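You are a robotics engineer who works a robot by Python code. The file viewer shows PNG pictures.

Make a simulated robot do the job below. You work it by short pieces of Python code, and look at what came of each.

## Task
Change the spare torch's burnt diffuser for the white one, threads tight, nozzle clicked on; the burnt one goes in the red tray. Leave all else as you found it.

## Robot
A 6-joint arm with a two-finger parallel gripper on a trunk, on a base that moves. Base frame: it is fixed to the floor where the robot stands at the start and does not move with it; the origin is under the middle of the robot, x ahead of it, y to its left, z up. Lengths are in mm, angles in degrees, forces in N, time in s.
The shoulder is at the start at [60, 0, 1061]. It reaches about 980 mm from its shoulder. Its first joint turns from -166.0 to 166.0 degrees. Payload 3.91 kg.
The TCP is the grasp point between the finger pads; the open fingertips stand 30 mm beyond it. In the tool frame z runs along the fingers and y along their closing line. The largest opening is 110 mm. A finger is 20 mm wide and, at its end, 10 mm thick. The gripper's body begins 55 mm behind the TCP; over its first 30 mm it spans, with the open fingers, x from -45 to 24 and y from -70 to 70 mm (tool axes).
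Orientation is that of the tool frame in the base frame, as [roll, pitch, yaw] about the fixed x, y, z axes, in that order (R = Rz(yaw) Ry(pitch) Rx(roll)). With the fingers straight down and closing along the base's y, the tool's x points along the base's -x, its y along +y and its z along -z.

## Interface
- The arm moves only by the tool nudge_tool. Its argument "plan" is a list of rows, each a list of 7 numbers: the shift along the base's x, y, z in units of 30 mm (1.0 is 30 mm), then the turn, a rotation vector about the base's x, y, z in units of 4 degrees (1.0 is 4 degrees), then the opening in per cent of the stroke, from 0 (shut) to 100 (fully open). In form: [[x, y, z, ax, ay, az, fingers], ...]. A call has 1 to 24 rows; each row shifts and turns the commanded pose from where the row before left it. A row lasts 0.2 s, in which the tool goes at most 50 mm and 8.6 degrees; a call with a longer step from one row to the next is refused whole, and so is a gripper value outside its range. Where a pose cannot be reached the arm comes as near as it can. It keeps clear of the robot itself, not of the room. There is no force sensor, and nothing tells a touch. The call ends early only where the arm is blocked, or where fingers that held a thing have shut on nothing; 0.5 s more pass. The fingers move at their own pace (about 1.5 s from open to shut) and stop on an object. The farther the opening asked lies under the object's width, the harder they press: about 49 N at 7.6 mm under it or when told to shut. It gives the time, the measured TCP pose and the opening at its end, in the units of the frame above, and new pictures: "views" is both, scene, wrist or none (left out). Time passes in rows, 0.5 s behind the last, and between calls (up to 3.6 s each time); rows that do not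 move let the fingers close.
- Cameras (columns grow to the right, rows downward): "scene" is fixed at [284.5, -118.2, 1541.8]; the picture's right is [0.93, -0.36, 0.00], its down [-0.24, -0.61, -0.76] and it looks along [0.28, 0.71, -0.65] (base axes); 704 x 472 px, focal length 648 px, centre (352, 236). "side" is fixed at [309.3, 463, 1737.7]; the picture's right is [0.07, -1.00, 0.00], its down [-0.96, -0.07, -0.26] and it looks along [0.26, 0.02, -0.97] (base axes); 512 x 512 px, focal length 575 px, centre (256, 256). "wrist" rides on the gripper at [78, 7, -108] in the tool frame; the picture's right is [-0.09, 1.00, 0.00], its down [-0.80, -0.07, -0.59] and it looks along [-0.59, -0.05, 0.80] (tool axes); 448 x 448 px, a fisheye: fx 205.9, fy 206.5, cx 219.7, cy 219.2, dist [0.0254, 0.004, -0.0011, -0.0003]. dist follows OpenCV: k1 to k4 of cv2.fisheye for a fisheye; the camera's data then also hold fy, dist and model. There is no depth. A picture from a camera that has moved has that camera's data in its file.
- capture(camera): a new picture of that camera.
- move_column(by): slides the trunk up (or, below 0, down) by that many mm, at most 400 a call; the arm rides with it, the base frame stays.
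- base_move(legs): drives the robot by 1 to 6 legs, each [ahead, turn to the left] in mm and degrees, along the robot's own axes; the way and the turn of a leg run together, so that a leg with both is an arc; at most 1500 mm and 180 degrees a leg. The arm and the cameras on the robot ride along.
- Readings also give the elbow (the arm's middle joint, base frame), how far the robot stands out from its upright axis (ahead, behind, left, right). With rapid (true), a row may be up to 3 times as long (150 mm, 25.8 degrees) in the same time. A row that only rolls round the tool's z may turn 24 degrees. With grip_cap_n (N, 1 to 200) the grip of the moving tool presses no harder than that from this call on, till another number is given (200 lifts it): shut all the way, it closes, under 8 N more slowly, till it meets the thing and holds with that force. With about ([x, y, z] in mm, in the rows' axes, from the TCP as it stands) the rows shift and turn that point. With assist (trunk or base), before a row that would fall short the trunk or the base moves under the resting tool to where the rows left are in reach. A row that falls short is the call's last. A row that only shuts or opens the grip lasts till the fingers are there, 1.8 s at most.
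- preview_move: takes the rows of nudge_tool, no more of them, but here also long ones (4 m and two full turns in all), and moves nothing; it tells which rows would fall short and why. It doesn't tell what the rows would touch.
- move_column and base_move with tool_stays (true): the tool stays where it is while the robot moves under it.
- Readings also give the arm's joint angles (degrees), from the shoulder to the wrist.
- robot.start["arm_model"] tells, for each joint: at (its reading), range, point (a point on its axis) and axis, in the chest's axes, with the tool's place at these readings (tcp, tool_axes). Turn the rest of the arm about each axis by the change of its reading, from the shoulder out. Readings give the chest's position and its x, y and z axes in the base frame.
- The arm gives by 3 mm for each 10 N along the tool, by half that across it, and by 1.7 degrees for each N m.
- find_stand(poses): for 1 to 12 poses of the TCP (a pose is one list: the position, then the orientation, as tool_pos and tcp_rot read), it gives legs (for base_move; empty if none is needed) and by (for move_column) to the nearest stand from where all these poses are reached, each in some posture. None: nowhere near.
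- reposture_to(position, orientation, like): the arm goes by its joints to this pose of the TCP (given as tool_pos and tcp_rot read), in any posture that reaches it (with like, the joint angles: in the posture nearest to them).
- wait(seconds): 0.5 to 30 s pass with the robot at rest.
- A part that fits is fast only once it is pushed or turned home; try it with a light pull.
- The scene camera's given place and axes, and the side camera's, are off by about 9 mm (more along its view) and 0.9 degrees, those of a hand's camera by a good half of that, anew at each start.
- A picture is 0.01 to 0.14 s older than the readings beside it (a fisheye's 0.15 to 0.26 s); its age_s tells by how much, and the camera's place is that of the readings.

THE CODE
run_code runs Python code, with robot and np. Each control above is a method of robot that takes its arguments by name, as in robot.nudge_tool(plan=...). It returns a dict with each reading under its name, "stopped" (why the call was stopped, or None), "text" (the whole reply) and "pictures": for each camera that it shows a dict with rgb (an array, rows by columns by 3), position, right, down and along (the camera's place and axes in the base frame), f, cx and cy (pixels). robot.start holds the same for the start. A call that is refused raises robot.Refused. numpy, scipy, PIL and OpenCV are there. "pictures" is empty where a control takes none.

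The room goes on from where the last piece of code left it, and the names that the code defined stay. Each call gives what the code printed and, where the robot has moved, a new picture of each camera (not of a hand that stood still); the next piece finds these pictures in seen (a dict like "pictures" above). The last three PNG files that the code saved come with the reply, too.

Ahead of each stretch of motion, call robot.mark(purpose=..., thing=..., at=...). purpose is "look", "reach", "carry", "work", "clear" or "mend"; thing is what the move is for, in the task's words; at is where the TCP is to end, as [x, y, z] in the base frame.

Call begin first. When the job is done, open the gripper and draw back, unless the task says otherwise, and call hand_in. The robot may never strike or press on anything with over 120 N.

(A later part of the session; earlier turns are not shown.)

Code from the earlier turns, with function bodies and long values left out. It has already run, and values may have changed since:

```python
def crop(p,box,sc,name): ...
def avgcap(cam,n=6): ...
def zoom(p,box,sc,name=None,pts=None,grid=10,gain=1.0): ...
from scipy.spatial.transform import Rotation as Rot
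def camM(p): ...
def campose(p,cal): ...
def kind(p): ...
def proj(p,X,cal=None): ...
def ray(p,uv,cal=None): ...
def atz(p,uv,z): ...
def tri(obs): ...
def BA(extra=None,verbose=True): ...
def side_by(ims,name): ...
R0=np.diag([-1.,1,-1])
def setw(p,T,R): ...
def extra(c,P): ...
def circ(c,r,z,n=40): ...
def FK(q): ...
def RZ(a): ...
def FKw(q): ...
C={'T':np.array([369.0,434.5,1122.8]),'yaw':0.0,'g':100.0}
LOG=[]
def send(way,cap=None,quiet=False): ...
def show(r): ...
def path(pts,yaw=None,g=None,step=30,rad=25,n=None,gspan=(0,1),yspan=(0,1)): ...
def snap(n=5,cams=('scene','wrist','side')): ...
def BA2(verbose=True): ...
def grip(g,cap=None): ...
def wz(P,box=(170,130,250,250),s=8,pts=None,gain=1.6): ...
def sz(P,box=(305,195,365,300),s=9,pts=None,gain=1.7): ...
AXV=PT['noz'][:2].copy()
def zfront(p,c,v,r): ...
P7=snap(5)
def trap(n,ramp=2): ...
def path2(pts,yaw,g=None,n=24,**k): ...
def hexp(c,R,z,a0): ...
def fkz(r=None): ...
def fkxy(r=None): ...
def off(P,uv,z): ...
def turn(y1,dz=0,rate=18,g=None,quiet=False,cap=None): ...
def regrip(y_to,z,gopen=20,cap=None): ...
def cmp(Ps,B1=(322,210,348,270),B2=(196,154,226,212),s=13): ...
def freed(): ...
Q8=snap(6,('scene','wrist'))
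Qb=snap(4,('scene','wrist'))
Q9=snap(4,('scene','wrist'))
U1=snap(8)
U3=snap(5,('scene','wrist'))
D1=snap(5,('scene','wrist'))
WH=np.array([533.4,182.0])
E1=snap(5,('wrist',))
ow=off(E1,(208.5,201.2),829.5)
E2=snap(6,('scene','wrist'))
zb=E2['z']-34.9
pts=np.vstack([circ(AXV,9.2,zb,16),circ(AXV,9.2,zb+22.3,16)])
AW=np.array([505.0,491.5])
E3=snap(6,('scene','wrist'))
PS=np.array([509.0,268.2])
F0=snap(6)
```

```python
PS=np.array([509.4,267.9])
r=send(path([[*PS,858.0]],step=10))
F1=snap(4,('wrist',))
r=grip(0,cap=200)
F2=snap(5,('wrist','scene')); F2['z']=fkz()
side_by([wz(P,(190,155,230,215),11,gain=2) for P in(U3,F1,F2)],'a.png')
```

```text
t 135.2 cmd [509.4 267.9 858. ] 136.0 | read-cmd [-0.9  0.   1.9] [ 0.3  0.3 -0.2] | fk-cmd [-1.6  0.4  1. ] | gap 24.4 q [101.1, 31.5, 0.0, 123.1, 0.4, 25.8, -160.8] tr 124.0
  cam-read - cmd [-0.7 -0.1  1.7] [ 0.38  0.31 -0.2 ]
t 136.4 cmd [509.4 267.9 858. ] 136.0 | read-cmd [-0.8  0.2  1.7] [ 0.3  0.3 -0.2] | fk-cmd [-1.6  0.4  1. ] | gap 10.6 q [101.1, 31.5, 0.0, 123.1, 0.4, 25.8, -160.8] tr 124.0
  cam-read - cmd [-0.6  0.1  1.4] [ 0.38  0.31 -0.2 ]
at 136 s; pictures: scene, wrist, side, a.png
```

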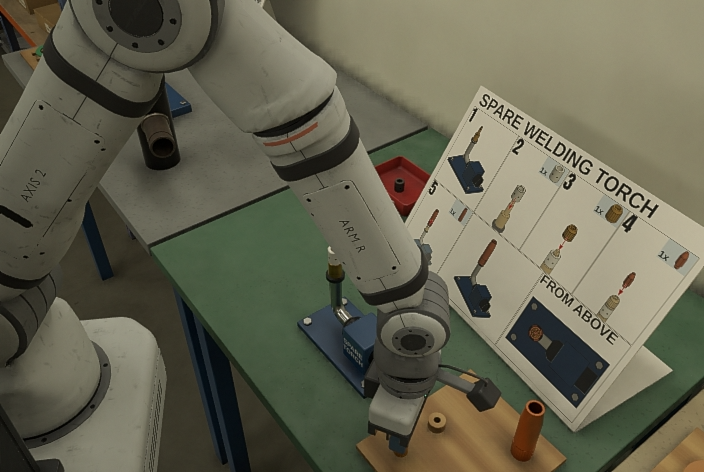

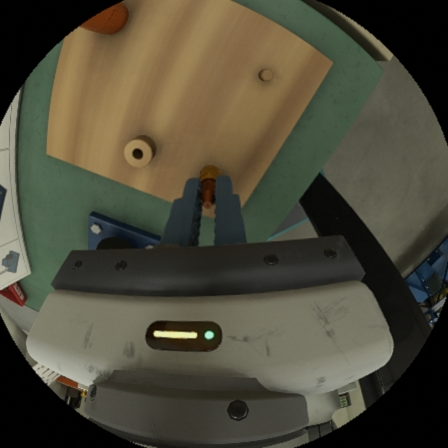

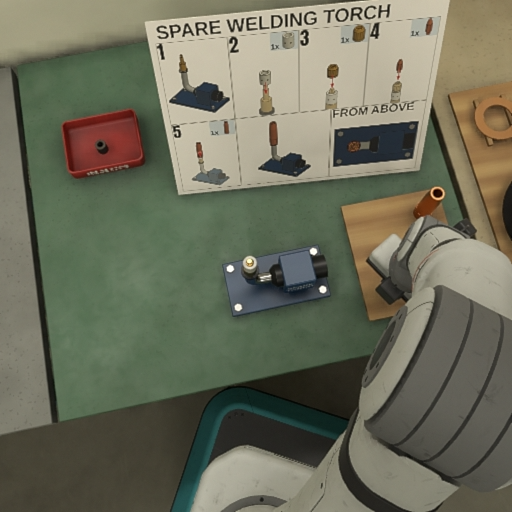

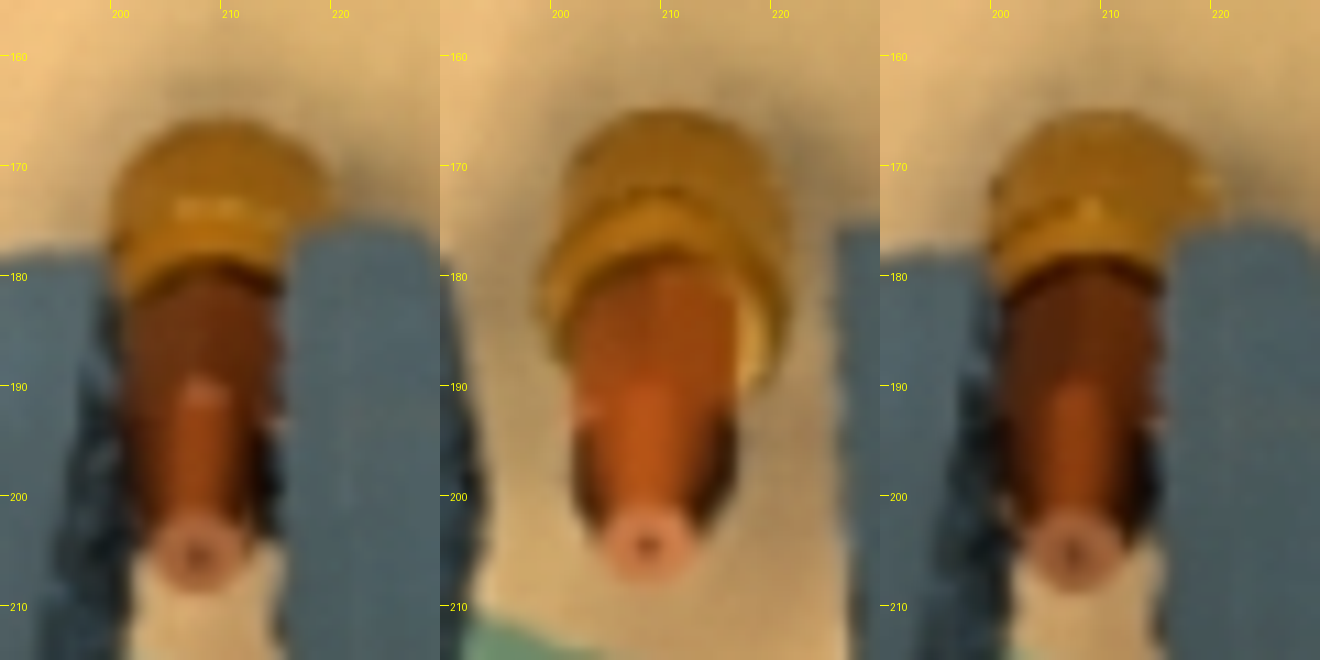

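```python
def lifted(zs,pts,**k):
    T0_=C['T'].copy(); pre=[(np.array([T0_[0],T0_[1],T0_[2]+z]),C['yaw'],C['g']) for z in zs]
    C['T']=pre[-1][0]
    n=24-len(zs); yaw=k.pop('yaw',C['yaw']); n=k.pop('n',n)
    dense=path(pts,n=400,**k); Dn=np.array([C['T']]+[d[0] for d in dense]); C['T']=T0_
    s=np.r_[0,np.cumsum(np.linalg.norm(np.diff(Dn,axis=0),axis=1))]
    v=np.ones(n); v[:2]=[.55,.8]; v[-5:]=[.8,.6,.4,.25,.1]; u=np.cumsum(v)/v.sum()
    return pre+[(np.array([np.interp(a*s[-1],s,Dn[:,j]) for j in range(3)]),C['yaw']+(yaw-C['yaw'])*a,C['g']) for a in u]
AU=np.array([505.1,491.6])
robot.mark(purpose='carry',thing='tip holder with contact tip (onto the torch stem)',at=[505.1,491.6,1016])
r=send(lifted([1.5,5,11,20],[[*PS,960],[507,420,1052],[*AU,1052],[*AU,1027]],yaw=166,n=18,rad=35))
G0=snap(8,('scene','wrist')); G0['z']=fkz()
zb=G0['z']-50.9
pts=np.vstack([circ(AXV,8.8,zb+1,16)])
side_by([wz(G0,(185,140,235,215),11,gain=1.6,pts=np.vstack([circ(AU,9.2,938.5-(G0['z']-1027),16)])),sz(G0,(315,215,355,280),13,pts=pts,gain=1.6)],'a.png')
```

```text
t 141.2 cmd [ 505.1  491.6 1027. ] 166.0 | read-cmd [ 1.3 -2.1  0.9] [ 0.   0.5 -0.2] | fk-cmd [-0.2 -0.8  0.4] | gap 10.6 q [70.2, 8.1, 0.0, 123.8, 0.0, 48.6, -159.5] tr 124.0
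  cam-read - cmd [-0.3 -1.6  0.6] [-0.13  0.55 -0.28]
at 141 s; pictures: scene, wrist, side, a.png
```

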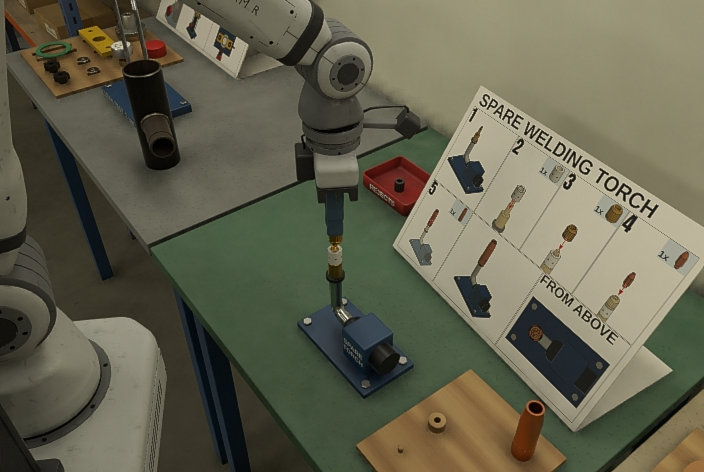

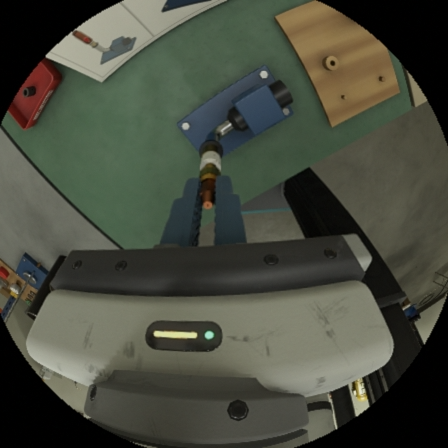

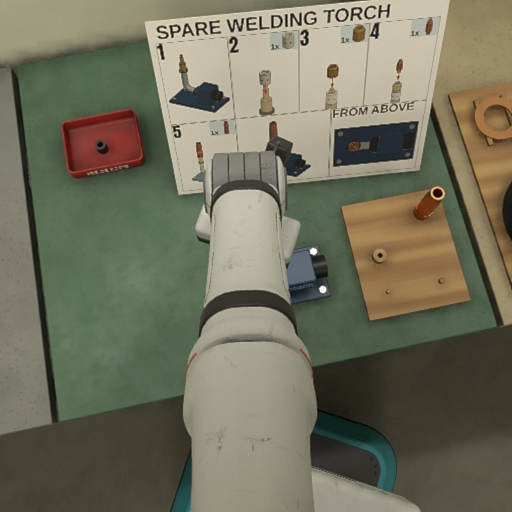

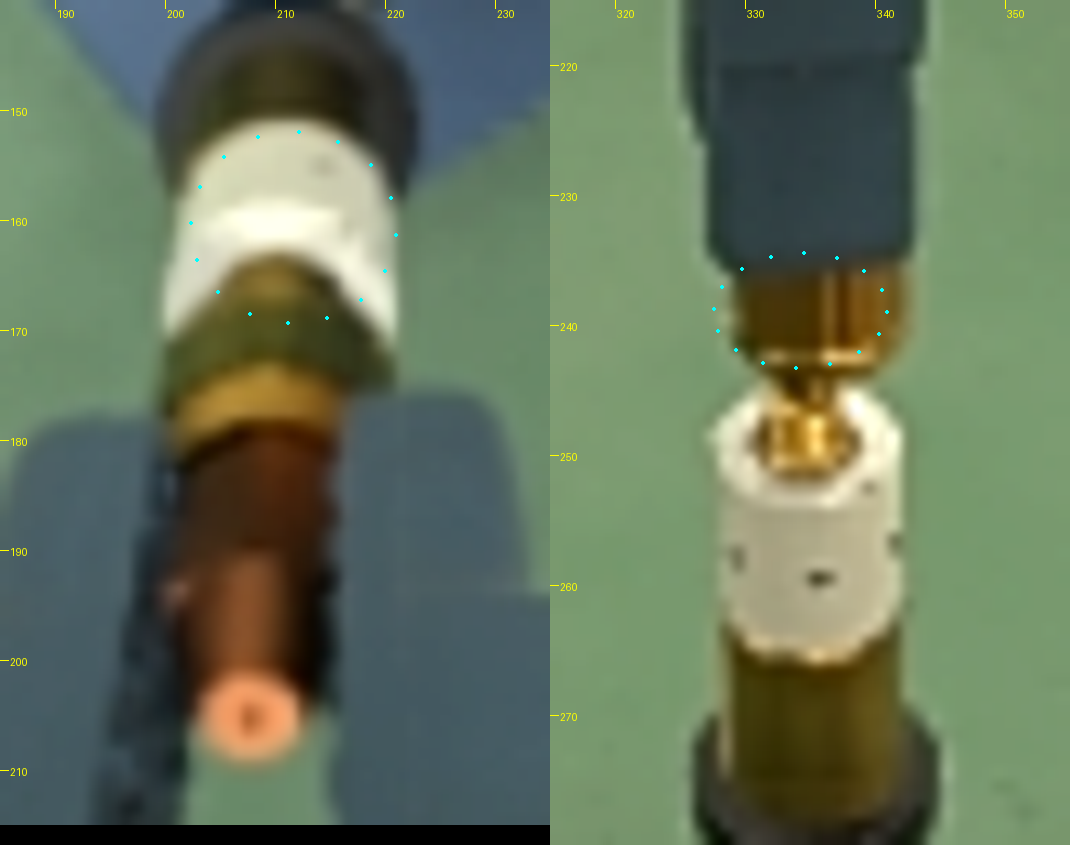

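```python
AU=np.array([504.0,492.2])
r=send([(np.array([*AU,z]),166,0) for z in(1026,1024,1021.5,1019,1017,1015.2,1014,1013.2)])
G1=snap(8,('scene','wrist')); G1['z']=fkz(); print(G1['z'])
cmp([Q9,Q8,G1])
side_by([sz(P,(322,210,348,270),13,gain=1.6) for P in(Q9,Q8,G1)],'a.png')
```

```text
t 142.9 cmd [ 504.   492.2 1013.2] 166 | read-cmd [ 0.3 -0.5  3.2] [-0.   0.3  0.1] | fk-cmd [-0.2 -0.1  3. ] | gap 10.6 q [70.0, 8.9, 0.0, 124.9, 0.0, 46.4, -159.6] tr 124.0
  cam-read - cmd [-0.5 -1.3  3.8] [-0.02  0.24  0.02]
1015.7241587669776
at 143 s; pictures: scene, wrist, side, b.png, a.png
```

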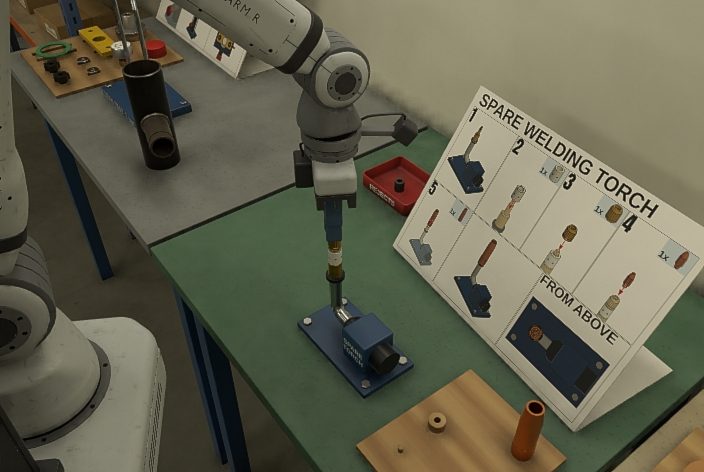

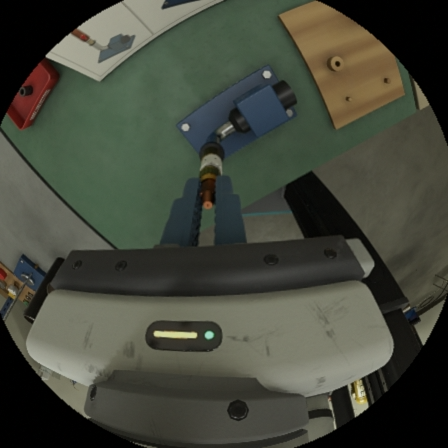

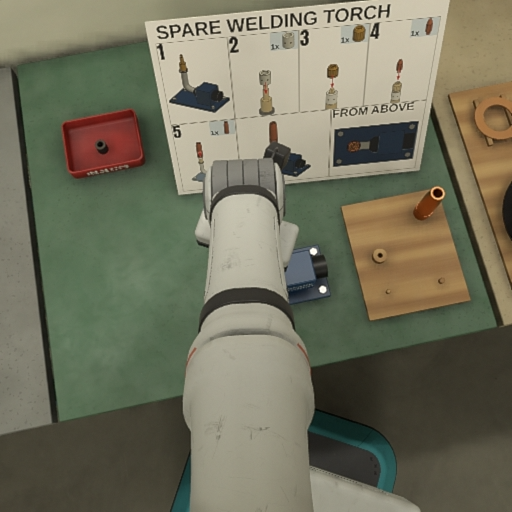

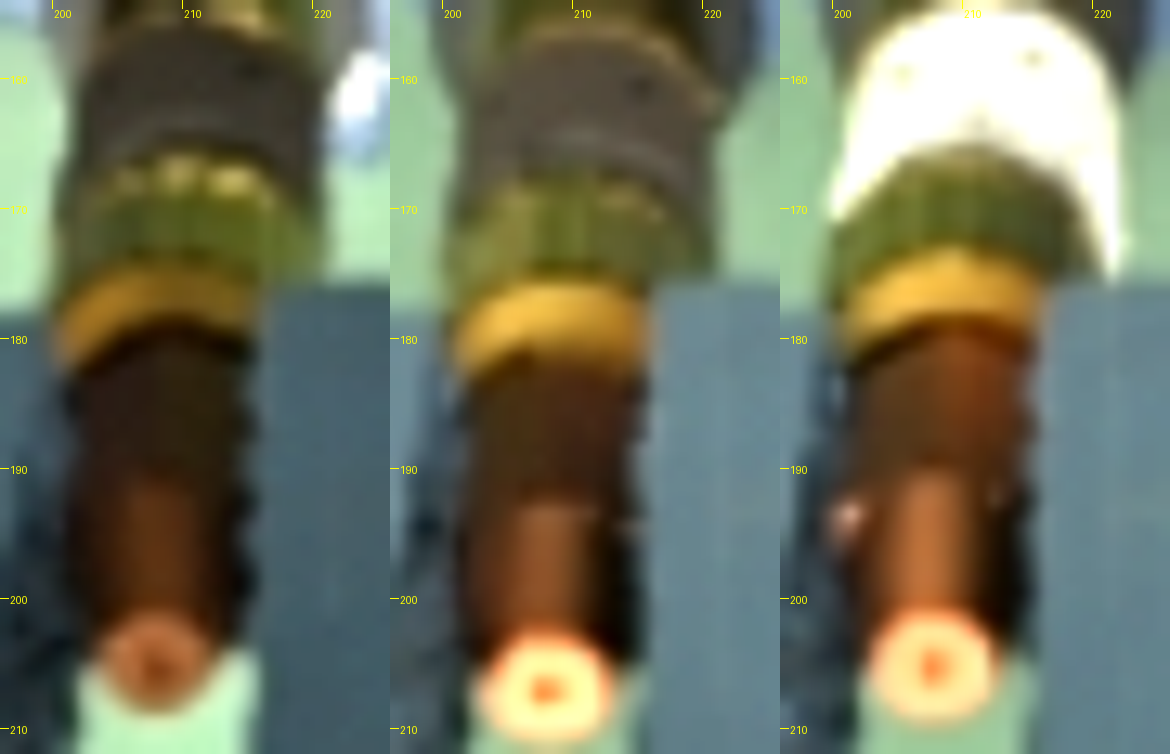

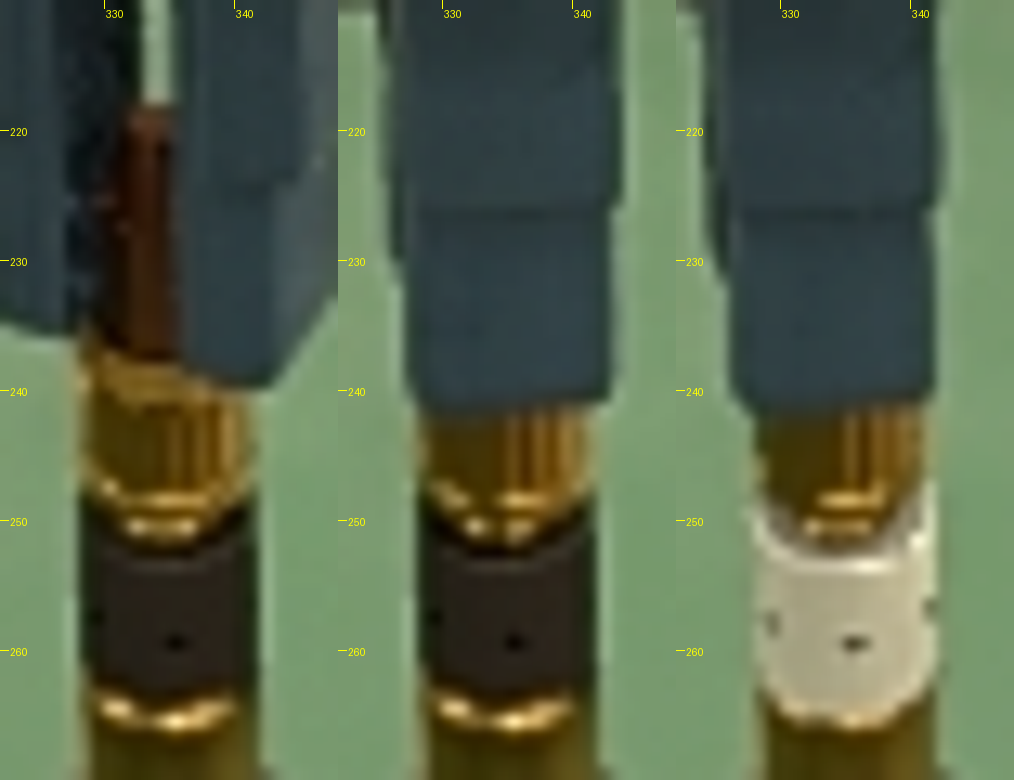

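```python
def camdir(y): return np.array([np.cos(np.radians(180+y)),np.sin(np.radians(180+y))])
def turn_about(A,e,y1,z1,rate=14):
    y0=C['yaw'];z0=C['T'][2];d0=C['T'][:2]-(A-e*camdir(y0))
    def mk(rate):
        n=int(np.ceil(abs(y1-y0)/rate))+2;u=trap(n,2)
        return [(np.array([*(A-e*camdir(y0+(y1-y0)*a)+d0*(1-a)),z0+(z1-z0)*a]),y0+(y1-y0)*a,C['g']) for a in u]
    try: return send(mk(rate))
    except robot.Refused as ex:
        print('refused',str(ex)[:150]); return send(mk(8.3))
robot.mark(purpose='work',thing='tip holder with contact tip (screw on tight)',at=[505.3,491.8,1012])
r=turn_about(np.array([505.2,491.9]),1.1,-134,1012.6,rate=13.7); IN=300
print(fkz())
r=send([(C['T']+[0,0,dz],-134,0) for dz in(2,4,5)])
print('pull',fkz(),freed())
G2=snap(8,('scene','wrist'))
def cmp(Ps,B1=(322,210,348,270),B2=(196,152,226,212),s=13):
    side_by([sz(P,B1,s,gain=1.6) for P in Ps],'a.png'); side_by([wz(P,B2,s,gain=1.5) for P in Ps],'b.png')
cmp([Qb,G1,G2])
```

```text
t 148.1 cmd [ 504.4  491.1 1012.6] -134.0 | read-cmd [ 0.3 -0.2  3.7] [-0.1  0.1 -0.1] | fk-cmd [-0.1 -0.9  2.9] | gap 10.6 q [70.2, 9.0, 0.0, 124.9, -0.2, 46.3, 140.5] tr 124.0
1015.0398135065832
t 148.8 cmd [ 504.4  491.1 1017.6] -134 | read-cmd [ 0.3 -0.1 -1.2] [-0.2  0.2 -0.1] | fk-cmd [-0.4 -0.9 -1.4] | gap 10.6 q [70.2, 8.9, 0.0, 124.9, -0.2, 46.4, 140.5] tr 124.0
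pull 1015.7249979287363 False
  cam-read - cmd [-1.5 -1.9 -2.9] [-0.23  0.32 -0.09]
at 149 s; pictures: scene, wrist, side, a.png, b.png
```

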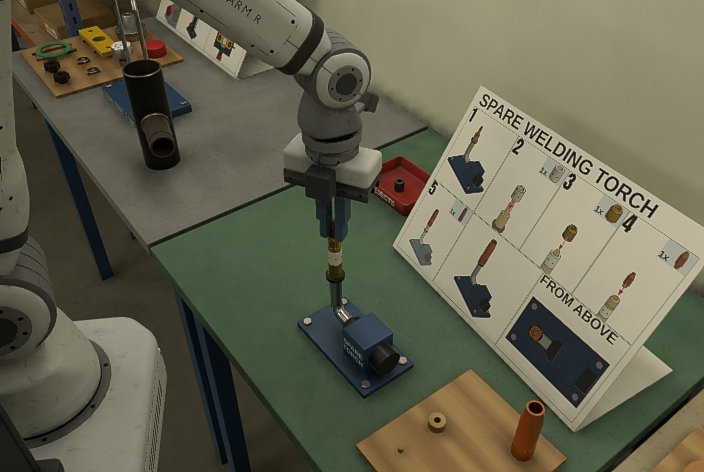

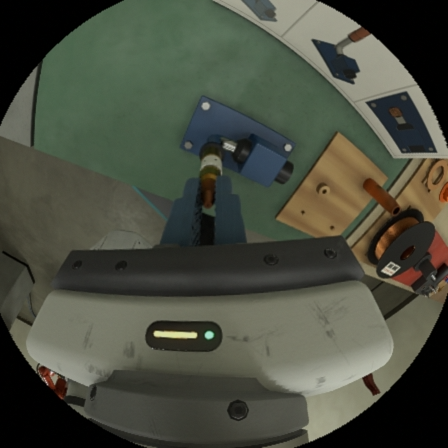

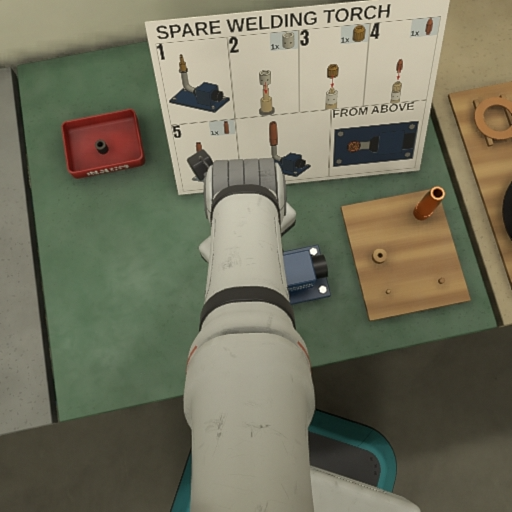

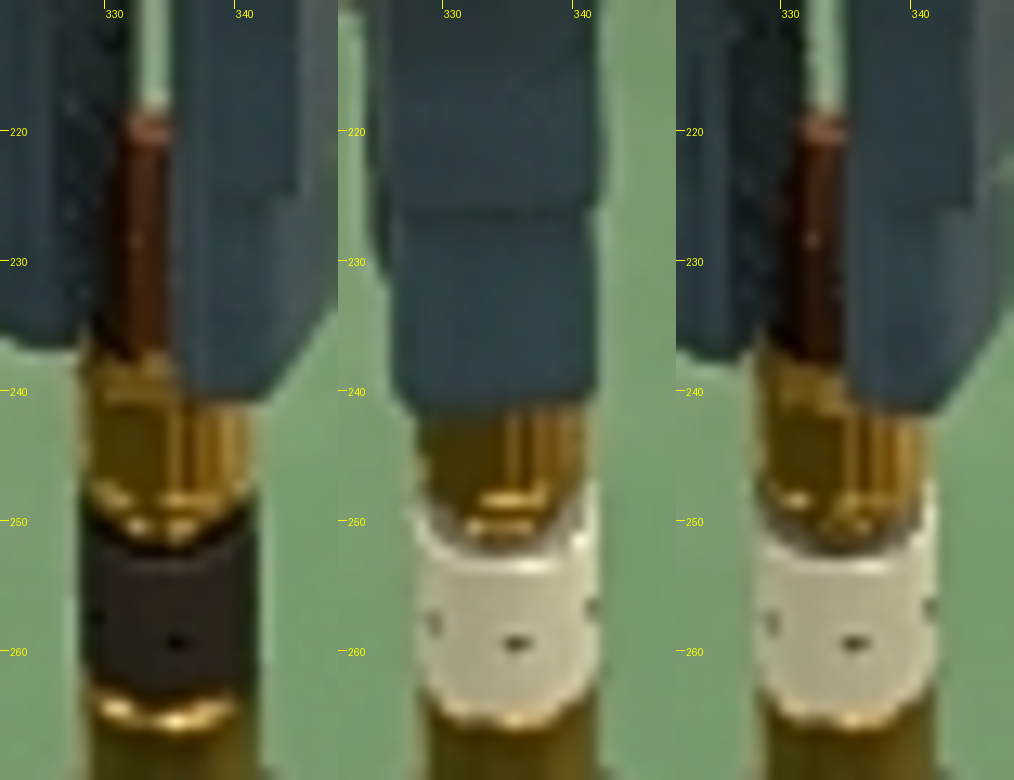

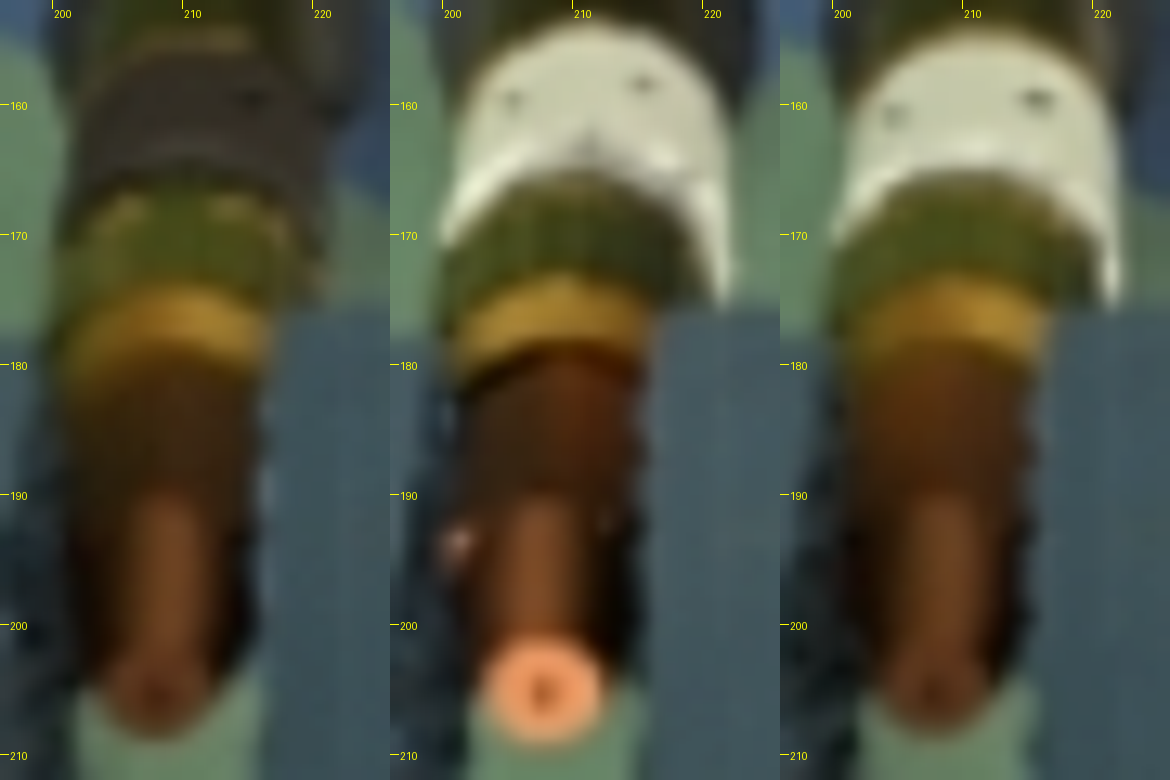

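```python
AX=np.array([505.6,491.7]); REM=1230; Hs=[]
for k in range(3):
    z=1011.7+REM/360
    Qa=regrip(166,z)
    z0=fkz()
    r=turn(-134,dz=-1.3,rate=16); REM-=300
    Hs.append(snap(6,('scene','wrist'))); print(REM,z0,fkz())
    if r['stopped'] or r['finger_gap']>11.0: break
cmp(Hs)
```

```text
t 153.0 cmd [ 505.6  491.7 1015.1] 166 | read-cmd [-0.1  0.1  1.6] [-0.   0.2  0. ] | fk-cmd [-0.2 -0.8  1.3] | gap 22.7 q [70.2, 9.1, 0.0, 124.6, 0.0, 46.6, -159.7] tr 124.0
  cam-read - cmd [0.  0.8 1.3] [-0.05  0.35 -0.05]
t 153.7 cmd [ 505.6  491.7 1015.1] 166 | read-cmd [-0.9  0.3  3.3] [-0.   0.2  0.1] | fk-cmd [-0.3 -0.1  1.8] | gap 10.4 q [70.1, 9.1, 0.0, 124.5, 0.0, 46.8, -159.7] tr 124.0
t 158.3 cmd [ 505.6  491.7 1013.8] -134.0 | read-cmd [0.9 0.3 2.1] [-0.1  0.2 -0. ] | fk-cmd [ 0.4 -0.3  1.9] | gap 10.5 q [70.1, 9.2, 0.0, 124.6, -0.1, 46.4, 140.5] tr 124.0
  cam-read - cmd [-0.7 -0.8  2.6] [-0.15  0.27 -0.16]
930 1016.4040635915245 1015.199527111158
t 162.4 cmd [ 505.6  491.7 1014.3] 166 | read-cmd [-0.8 -0.9  1.1] [ 0.1 -0.   0. ] | fk-cmd [-0.3 -0.8  1.1] | gap 22.4 q [70.2, 9.1, 0.0, 124.8, 0.0, 46.2, -159.7] tr 124.0
  cam-read - cmd [-0.8 -2.2  1.4] [-0.09  0.24 -0.15]
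t 163.1 cmd [ 505.6  491.7 1014.3] 166 | read-cmd [ 0.  -0.6  0.9] [ 0.1 -0.   0. ] | fk-cmd [-0.3 -0.6  1.1] | gap 10.6 q [70.2, 9.1, 0.0, 124.8, 0.1, 46.2, -159.7] tr 124.0
t 167.7 cmd [ 505.6  491.7 1013. ] -134.0 | read-cmd [-0.3 -0.8  2.4] [-0.2 -0.1 -0.1] | fk-cmd [-0.5  0.   1.2] | gap 10.6 q [70.0, 9.2, 0.0, 124.9, -0.2, 46.0, 140.7] tr 124.0
  cam-read - cmd [-0.3 -1.1  1.2] [-0.2   0.08 -0.23]
630 1014.8631466820804 1013.6670491469495
t 171.9 cmd [ 505.6  491.7 1013.4] 166 | read-cmd [ 0.1 -0.9  2.2] [-0.   0.2  0. ] | fk-cmd [-0.1 -0.1  1.1] | gap 22.5 q [70.1, 9.3, 0.0, 124.7, 0.0, 46.3, -159.6] tr 124.0
  cam-read - cmd [ 0.1 -1.5  1.2] [-0.06  0.33 -0.11]
t 172.6 cmd [ 505.6  491.7 1013.4] 166 | read-cmd [ 0.1 -0.9  2.1] [-0.   0.2  0. ] | fk-cmd [-0.1 -0.1  1.1] | gap 10.6 q [70.1, 9.3, 0.0, 124.7, 0.0, 46.3, -159.7] tr 124.0
t 177.3 cmd [ 505.6  491.7 1012.2] -134.0 | read-cmd [ 0.7 -0.5  2.2] [-0.1  0.1  0. ] | fk-cmd [-0.2 -0.4  1.3] | gap 10.6 q [70.1, 9.3, 0.0, 124.9, -0.1, 45.9, 140.6] tr 124.0
  cam-read - cmd [-0.  -0.8  2.5] [-0.19  0.13 -0.14]
330 1014.0013900959948 1012.979836438574
at 177 s; pictures: scene, wrist, side, a.png, b.png
```

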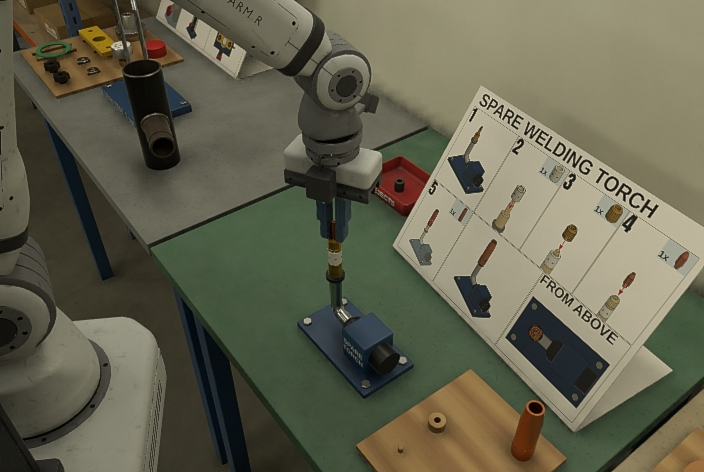

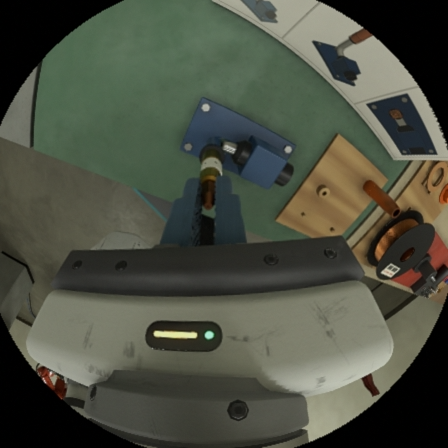

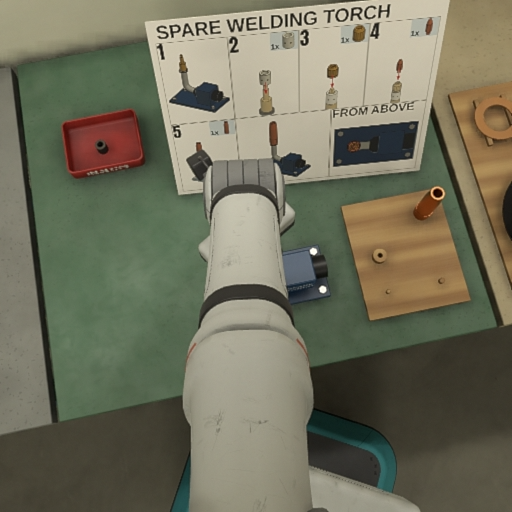

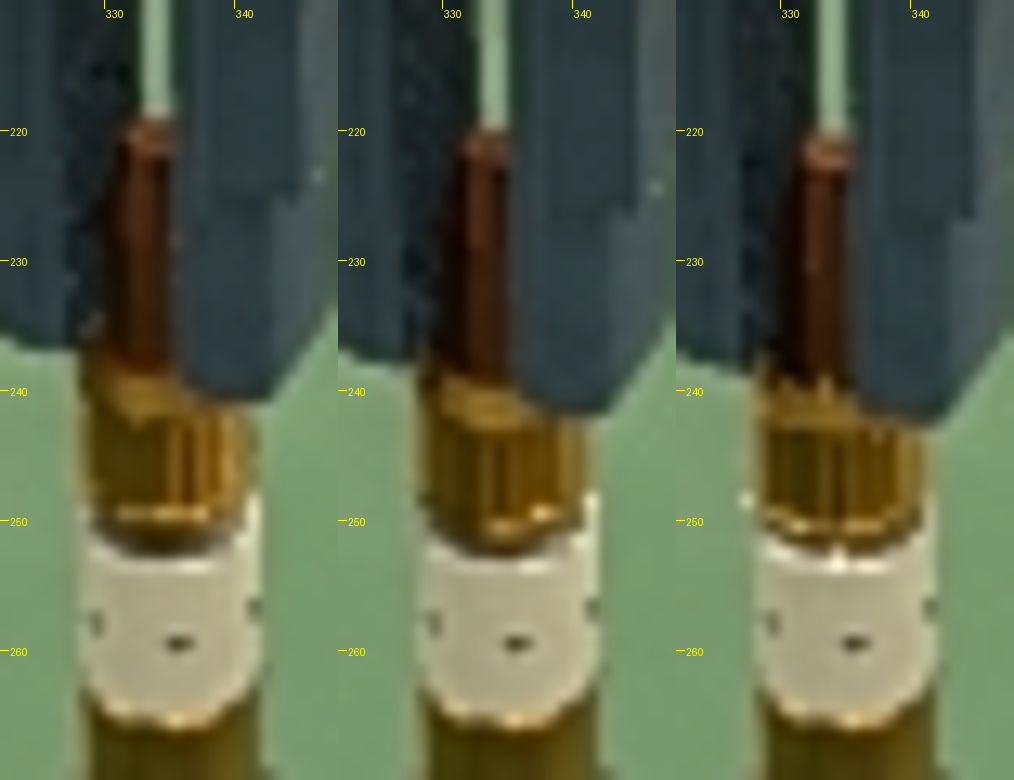

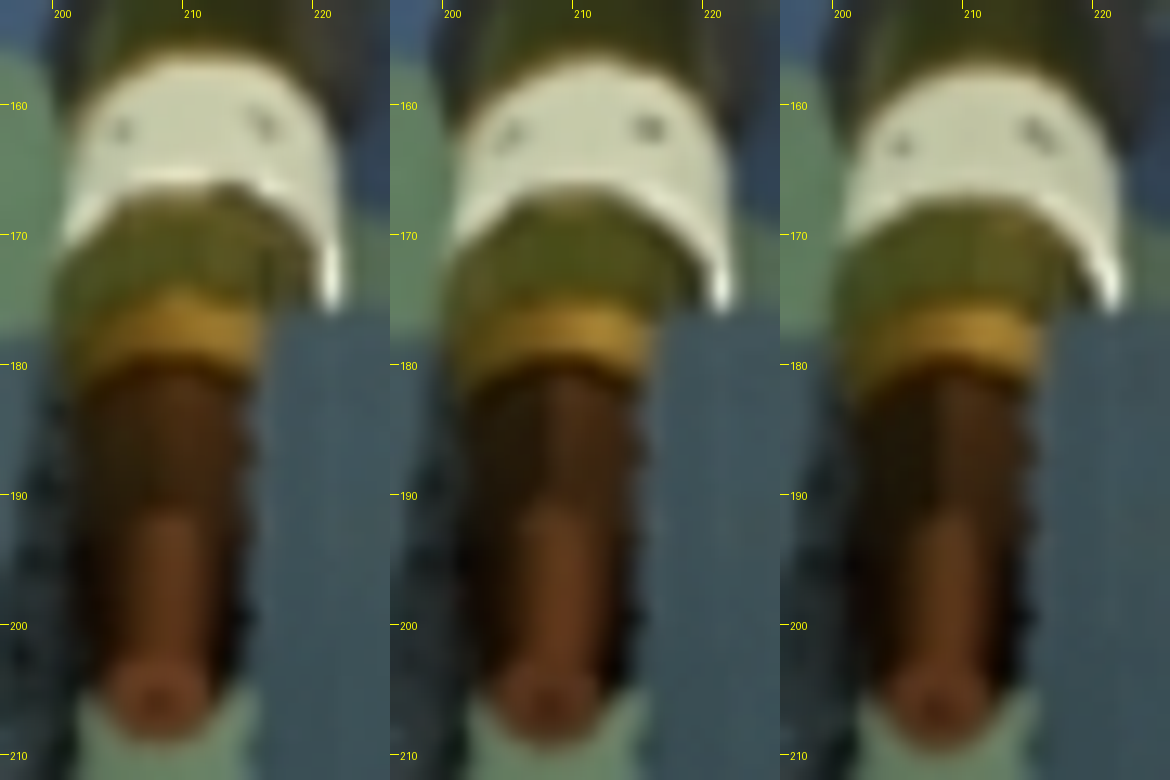

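```python
def lag(r=None):
    r=r or LOG[-1][2]; R=FKw(r['joint angles'])[1]
    return Rot.from_matrix(R@(RZ(C['yaw'])@R0).T).as_rotvec(degrees=True)[2]
print('lag free',lag())
Qa=regrip(166,1012.4)
r=turn(-64,dz=-1.0,rate=16); print('lag',lag(),fkz())
Hs=[snap(5,('scene','wrist'))]
for y in(-89,-112,-134):
    if r['stopped'] or lag()>0.35 or r['finger_gap']>10.9: break
    r=turn(y,dz=-0.07,rate=8); print('lag',lag(),fkz())
    Hs.append(snap(5,('scene','wrist')))
cmp(Hs,s=11)
```

```text
lag free -0.2403432283994407
t 181.9 cmd [ 505.6  491.7 1012.4] 166 | read-cmd [-0.2 -0.2  0.5] [-0.   0.3  0.1] | fk-cmd [-0.2 -0.8  0.4] | gap 22.7 q [70.2, 9.4, 0.0, 124.9, 0.0, 45.9, -159.7] tr 124.0
  cam-read - cmd [ 1.4 -0.3  0.8] [-0.11  0.32 -0.08]
t 182.7 cmd [ 505.6  491.7 1012.4] 166 | read-cmd [-0.2 -0.2  0.6] [0.1 0.3 0.2] | fk-cmd [-0.3 -0.6  0.4] | gap 10.2 q [70.2, 9.4, 0.0, 124.9, 0.1, 45.9, -159.8] tr 124.0
t 186.5 cmd [ 505.6  491.7 1011.4] -64.0 | read-cmd [-0.9 -1.2  0.3] [-0.3 -0.1 -0. ] | fk-cmd [-0.5  0.2 -0.1] | gap 10.4 q [69.9, 9.4, 0.0, 125.2, -0.4, 45.3, 70.9] tr 124.0
lag -0.12887856380310658 1010.7737978539907
  cam-read - cmd [ 1.7 -1.3  1.6] [-0.42 -0.13 -0.04]
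t 188.0 cmd [ 505.6  491.7 1011.3] -89.0 | read-cmd [-0.8 -1.1  0.3] [-0.3 -0.   0.3] | fk-cmd [-0.4 -0.1  0.5] | gap 10.1 q [69.9, 9.4, 0.0, 125.1, -0.5, 45.5, 95.8] tr 124.0
lag 0.04046916220297482 1011.2815020782666
  cam-read - cmd [ 0.6 -1.   0.5] [-0.46 -0.12  0.1 ]
t 189.2 cmd [ 505.6  491.7 1011.3] -112.0 | read-cmd [-0.7 -1.1  0.3] [-0.4  0.1  0.4] | fk-cmd [-0.1 -0.2  0.3] | gap 10.7 q [70.0, 9.5, 0.0, 125.0, -0.3, 45.6, 118.4] tr 124.0
lag 0.20009413610944204 1011.0993926836121
  cam-read - cmd [-0.7 -1.5  0.5] [-0.37  0.14  0.39]
t 190.5 cmd [ 505.6  491.7 1011.2] -134.0 | read-cmd [-0.7 -1.3  0.3] [-0.2  0.2  0.3] | fk-cmd [-0.5  0.   0.4] | gap 10.7 q [70.0, 9.5, 0.0, 125.0, -0.2, 45.7, 140.3] tr 124.0
lag 0.22993802211045455 1011.099442871
  cam-read - cmd [-0.4 -1.5  2. ] [-0.21  0.27  0.3 ]
at 190 s; pictures: scene, wrist, side, a.png, b.png
```

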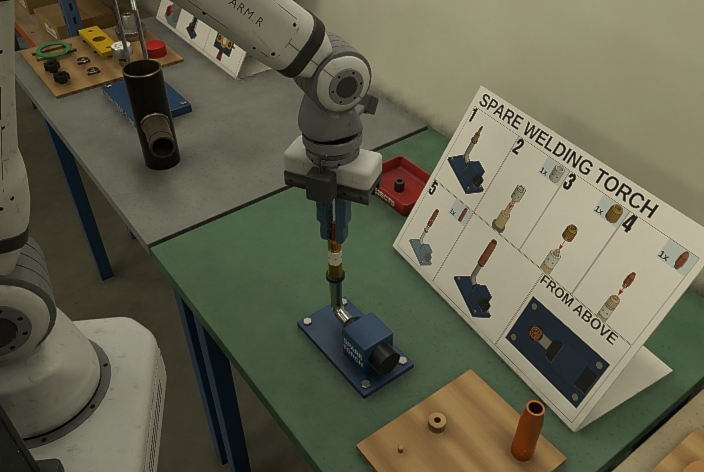

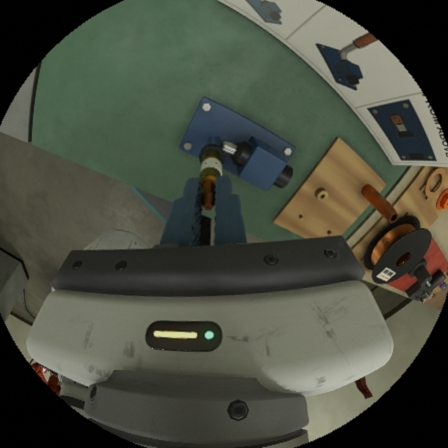

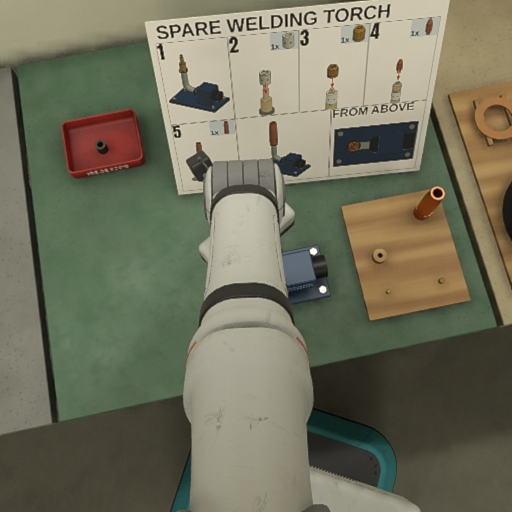

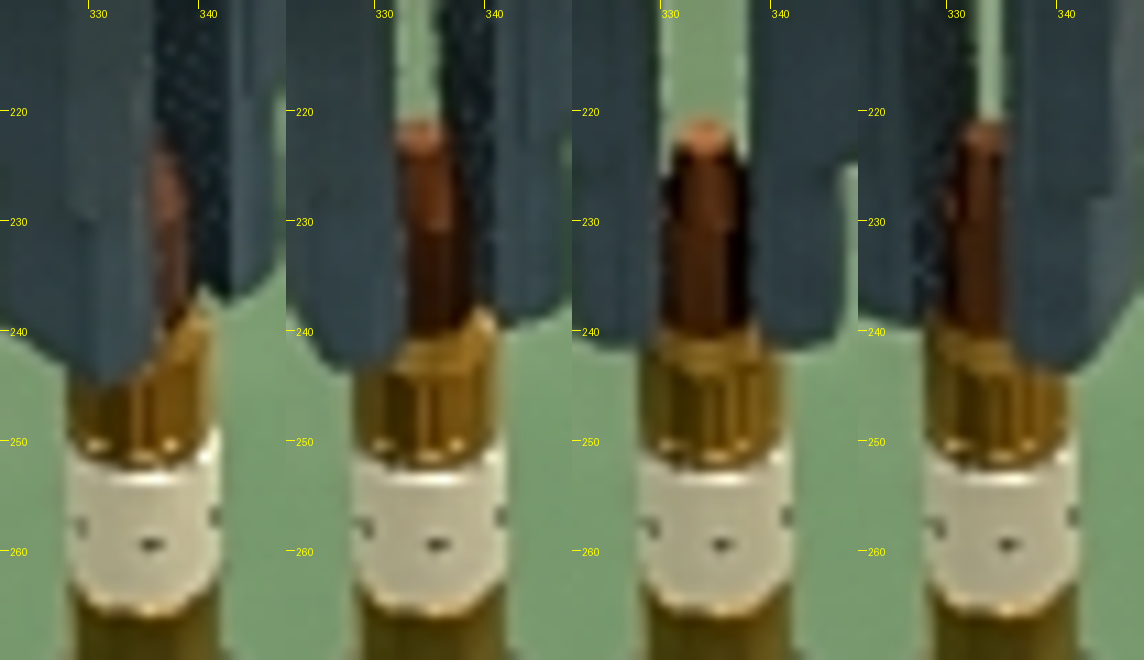

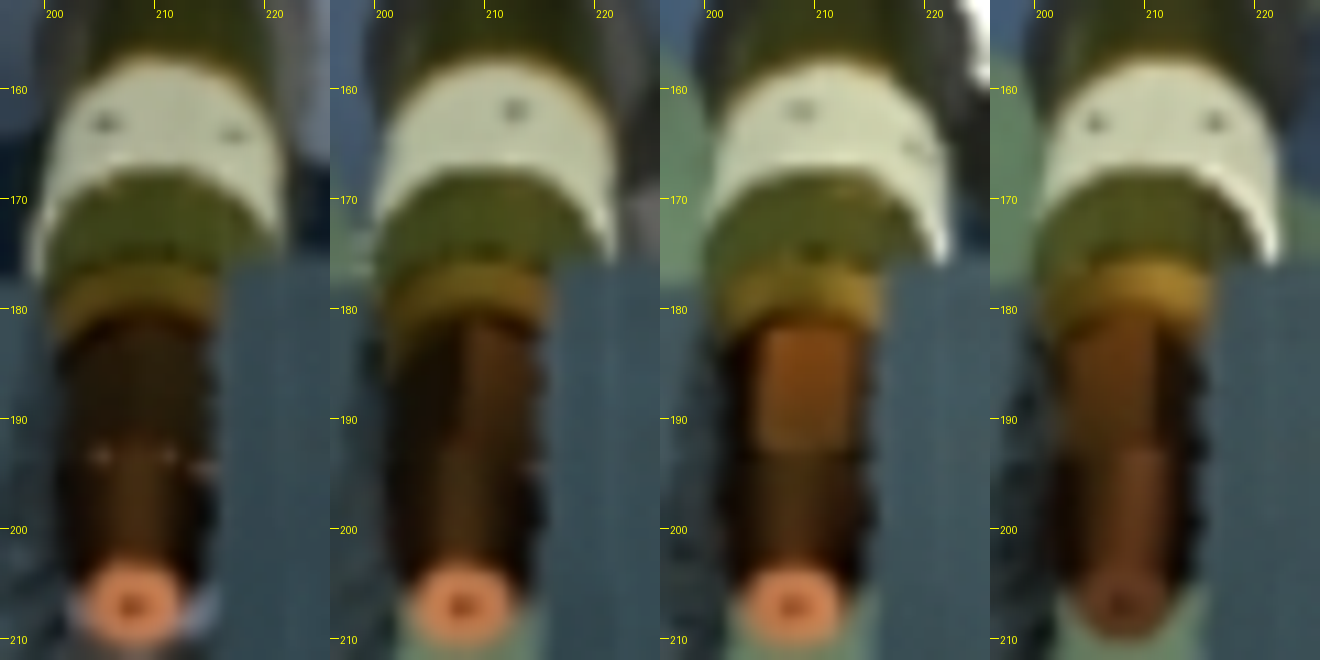

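```python
robot.mark(purpose='work',thing='tip holder (tighten by its knurl)',at=[505.6,491.7,994])
r=grip(27)
K0=snap(6,('scene','wrist'))
r=send(path2([[*AX,993.4]],-90,n=8))
K1=snap(6,('scene','wrist')); print(fkz())
side_by([sz(P,(315,210,355,270),11,gain=1.6) for P in(P7,K0,K1)],'a.png'); side_by([wz(P,(188,155,230,230),11,gain=1.5) for P in(K0,K1)],'b.png')
```

```text
t 191.0 cmd [ 505.6  491.7 1011.2] -134.0 | read-cmd [-0.7 -1.3  0.2] [-0.3  0.1  0. ] | fk-cmd [-0.5  0.   0.4] | gap 29.3 q [70.0, 9.5, 0.0, 125.0, -0.2, 45.7, 140.6] tr 124.0
  cam-read - cmd [-1.2 -1.   1.4] [-0.26  0.28 -0.08]
t 193.0 cmd [505.6 491.7 993.4] -90.0 | read-cmd [-0.1 -0.6  0.2] [-0.2 -0.   0.1] | fk-cmd [-0.5 -0.7 -0.6] | gap 29.3 q [70.0, 11.3, 0.0, 126.3, -0.5, 42.4, 96.7] tr 124.0
  cam-read - cmd [-1.6 -2.3  0.1] [-0.34 -0.01  0.05]
992.3009852449978
at 193 s; pictures: scene, wrist, side, a.png, b.png
```

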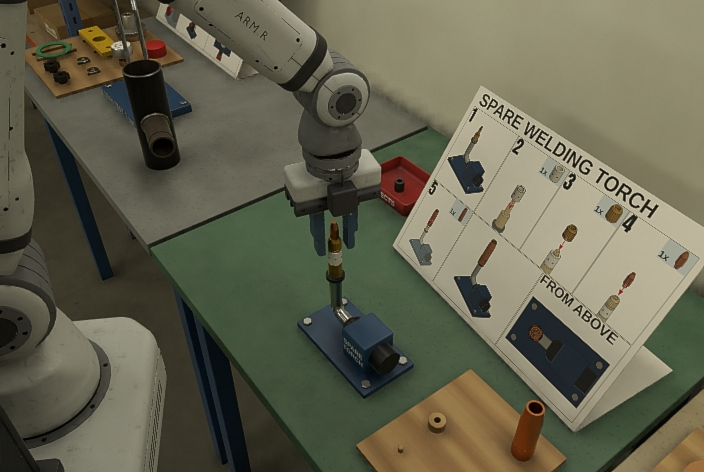

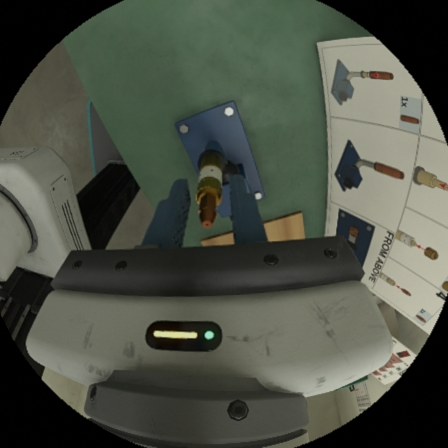

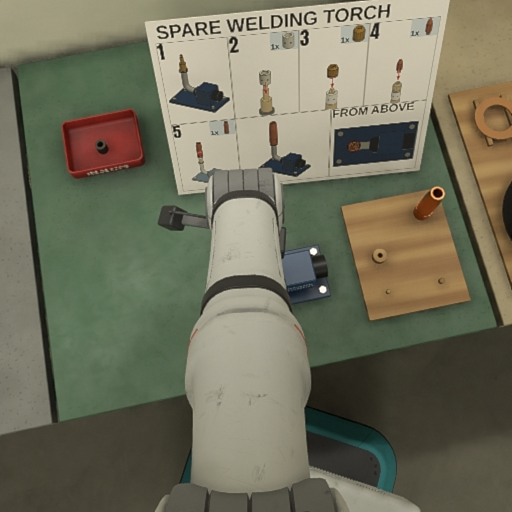

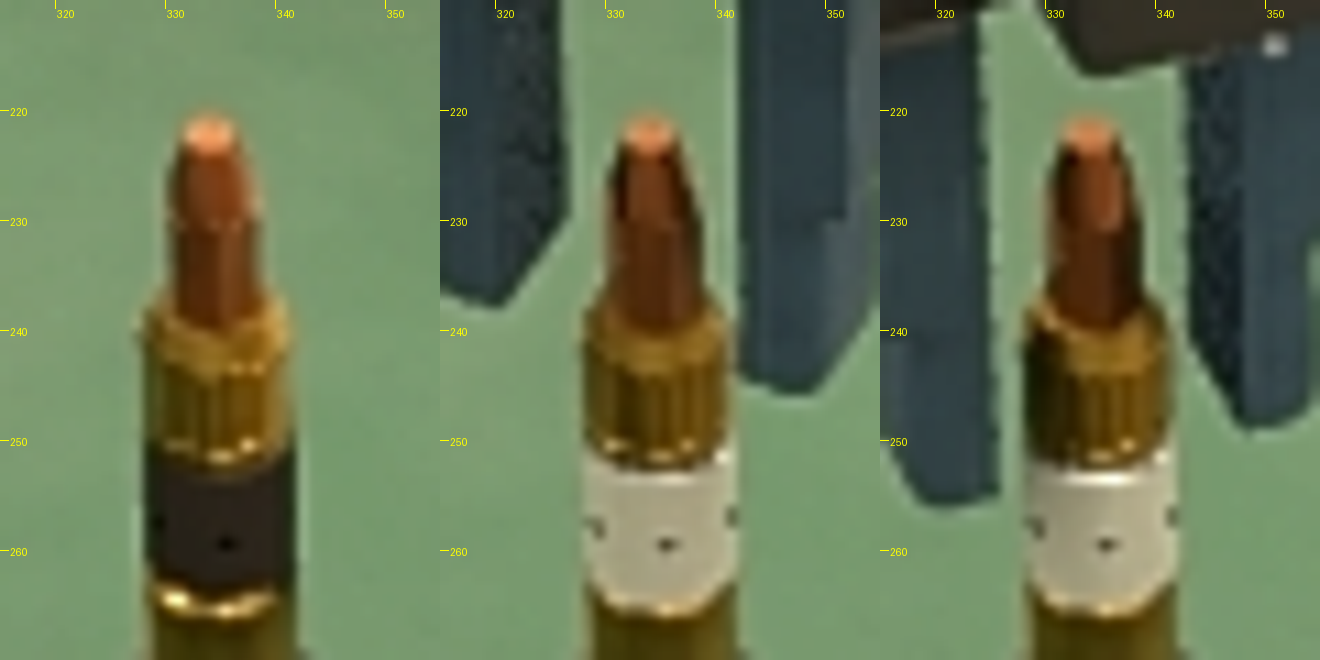

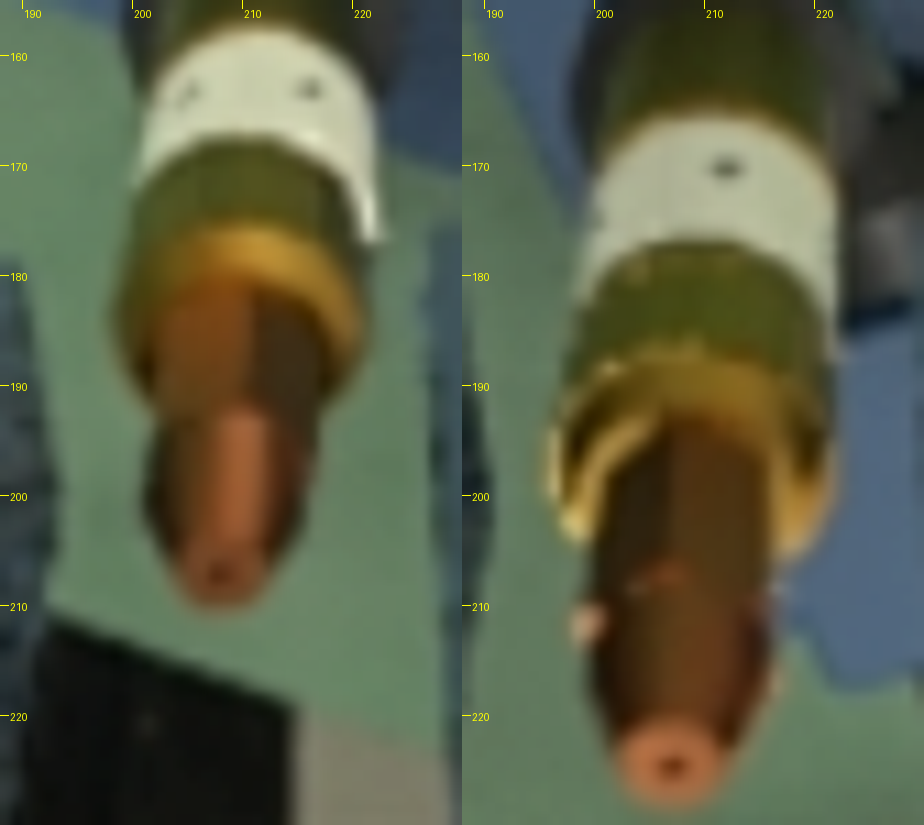

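```python
r=send([(np.array([505.6,492.0,994.8]),-90,22),(np.array([505.6,492.0,994.8]),-90,0)]); print(lag(),fkz())
r=turn(-108,rate=6); print('lag',lag())
K2=snap(6,('scene','wrist'))
r=turn(-122,rate=6); print('lag',lag())
K3=snap(6,('scene','wrist'))
side_by([sz(P,(321,215,348,270),13,gain=2.0) for P in(P7,K1,K2,K3)],'a.png'); side_by([wz(P,(190,160,228,230),11,gain=1.7) for P in(K1,K2,K3)],'b.png')
```

```text
t 193.7 cmd [505.6 492.  994.8] -90 | read-cmd [-1.8 -0.5  0.1] [-0.2 -0.   0.1] | fk-cmd [ 0.1 -0.2  0.3] | gap 17.4 q [69.9, 11.1, 0.0, 126.1, -0.5, 42.7, 96.9] tr 124.0
-0.04282452007840527 994.6446205291788
t 195.0 cmd [505.6 492.  994.8] -108.0 | read-cmd [-1.2 -1.7  0.5] [-0.2  0.1  0.5] | fk-cmd [-0.8 -1.2  0.5] | gap 16.5 q [70.1, 11.0, 0.0, 126.2, -0.3, 42.8, 114.1] tr 124.0
lag 0.41012649174230636
  cam-read - cmd [-1.3 -1.9  1.3] [-0.16  0.01  0.42]
t 196.2 cmd [505.6 492.  994.8] -122.0 | read-cmd [-1.4 -1.   0.3] [-0.2  0.2  0.6] | fk-cmd [-0.9 -0.6  0.3] | gap 16.6 q [70.0, 11.1, 0.0, 126.1, -0.3, 43.0, 128.2] tr 124.0
lag 0.40977033447846767
  cam-read - cmd [-0.6 -1.8  1. ] [-0.28  0.24  0.45]
at 196 s; pictures: scene, wrist, side, a.png, b.png
```

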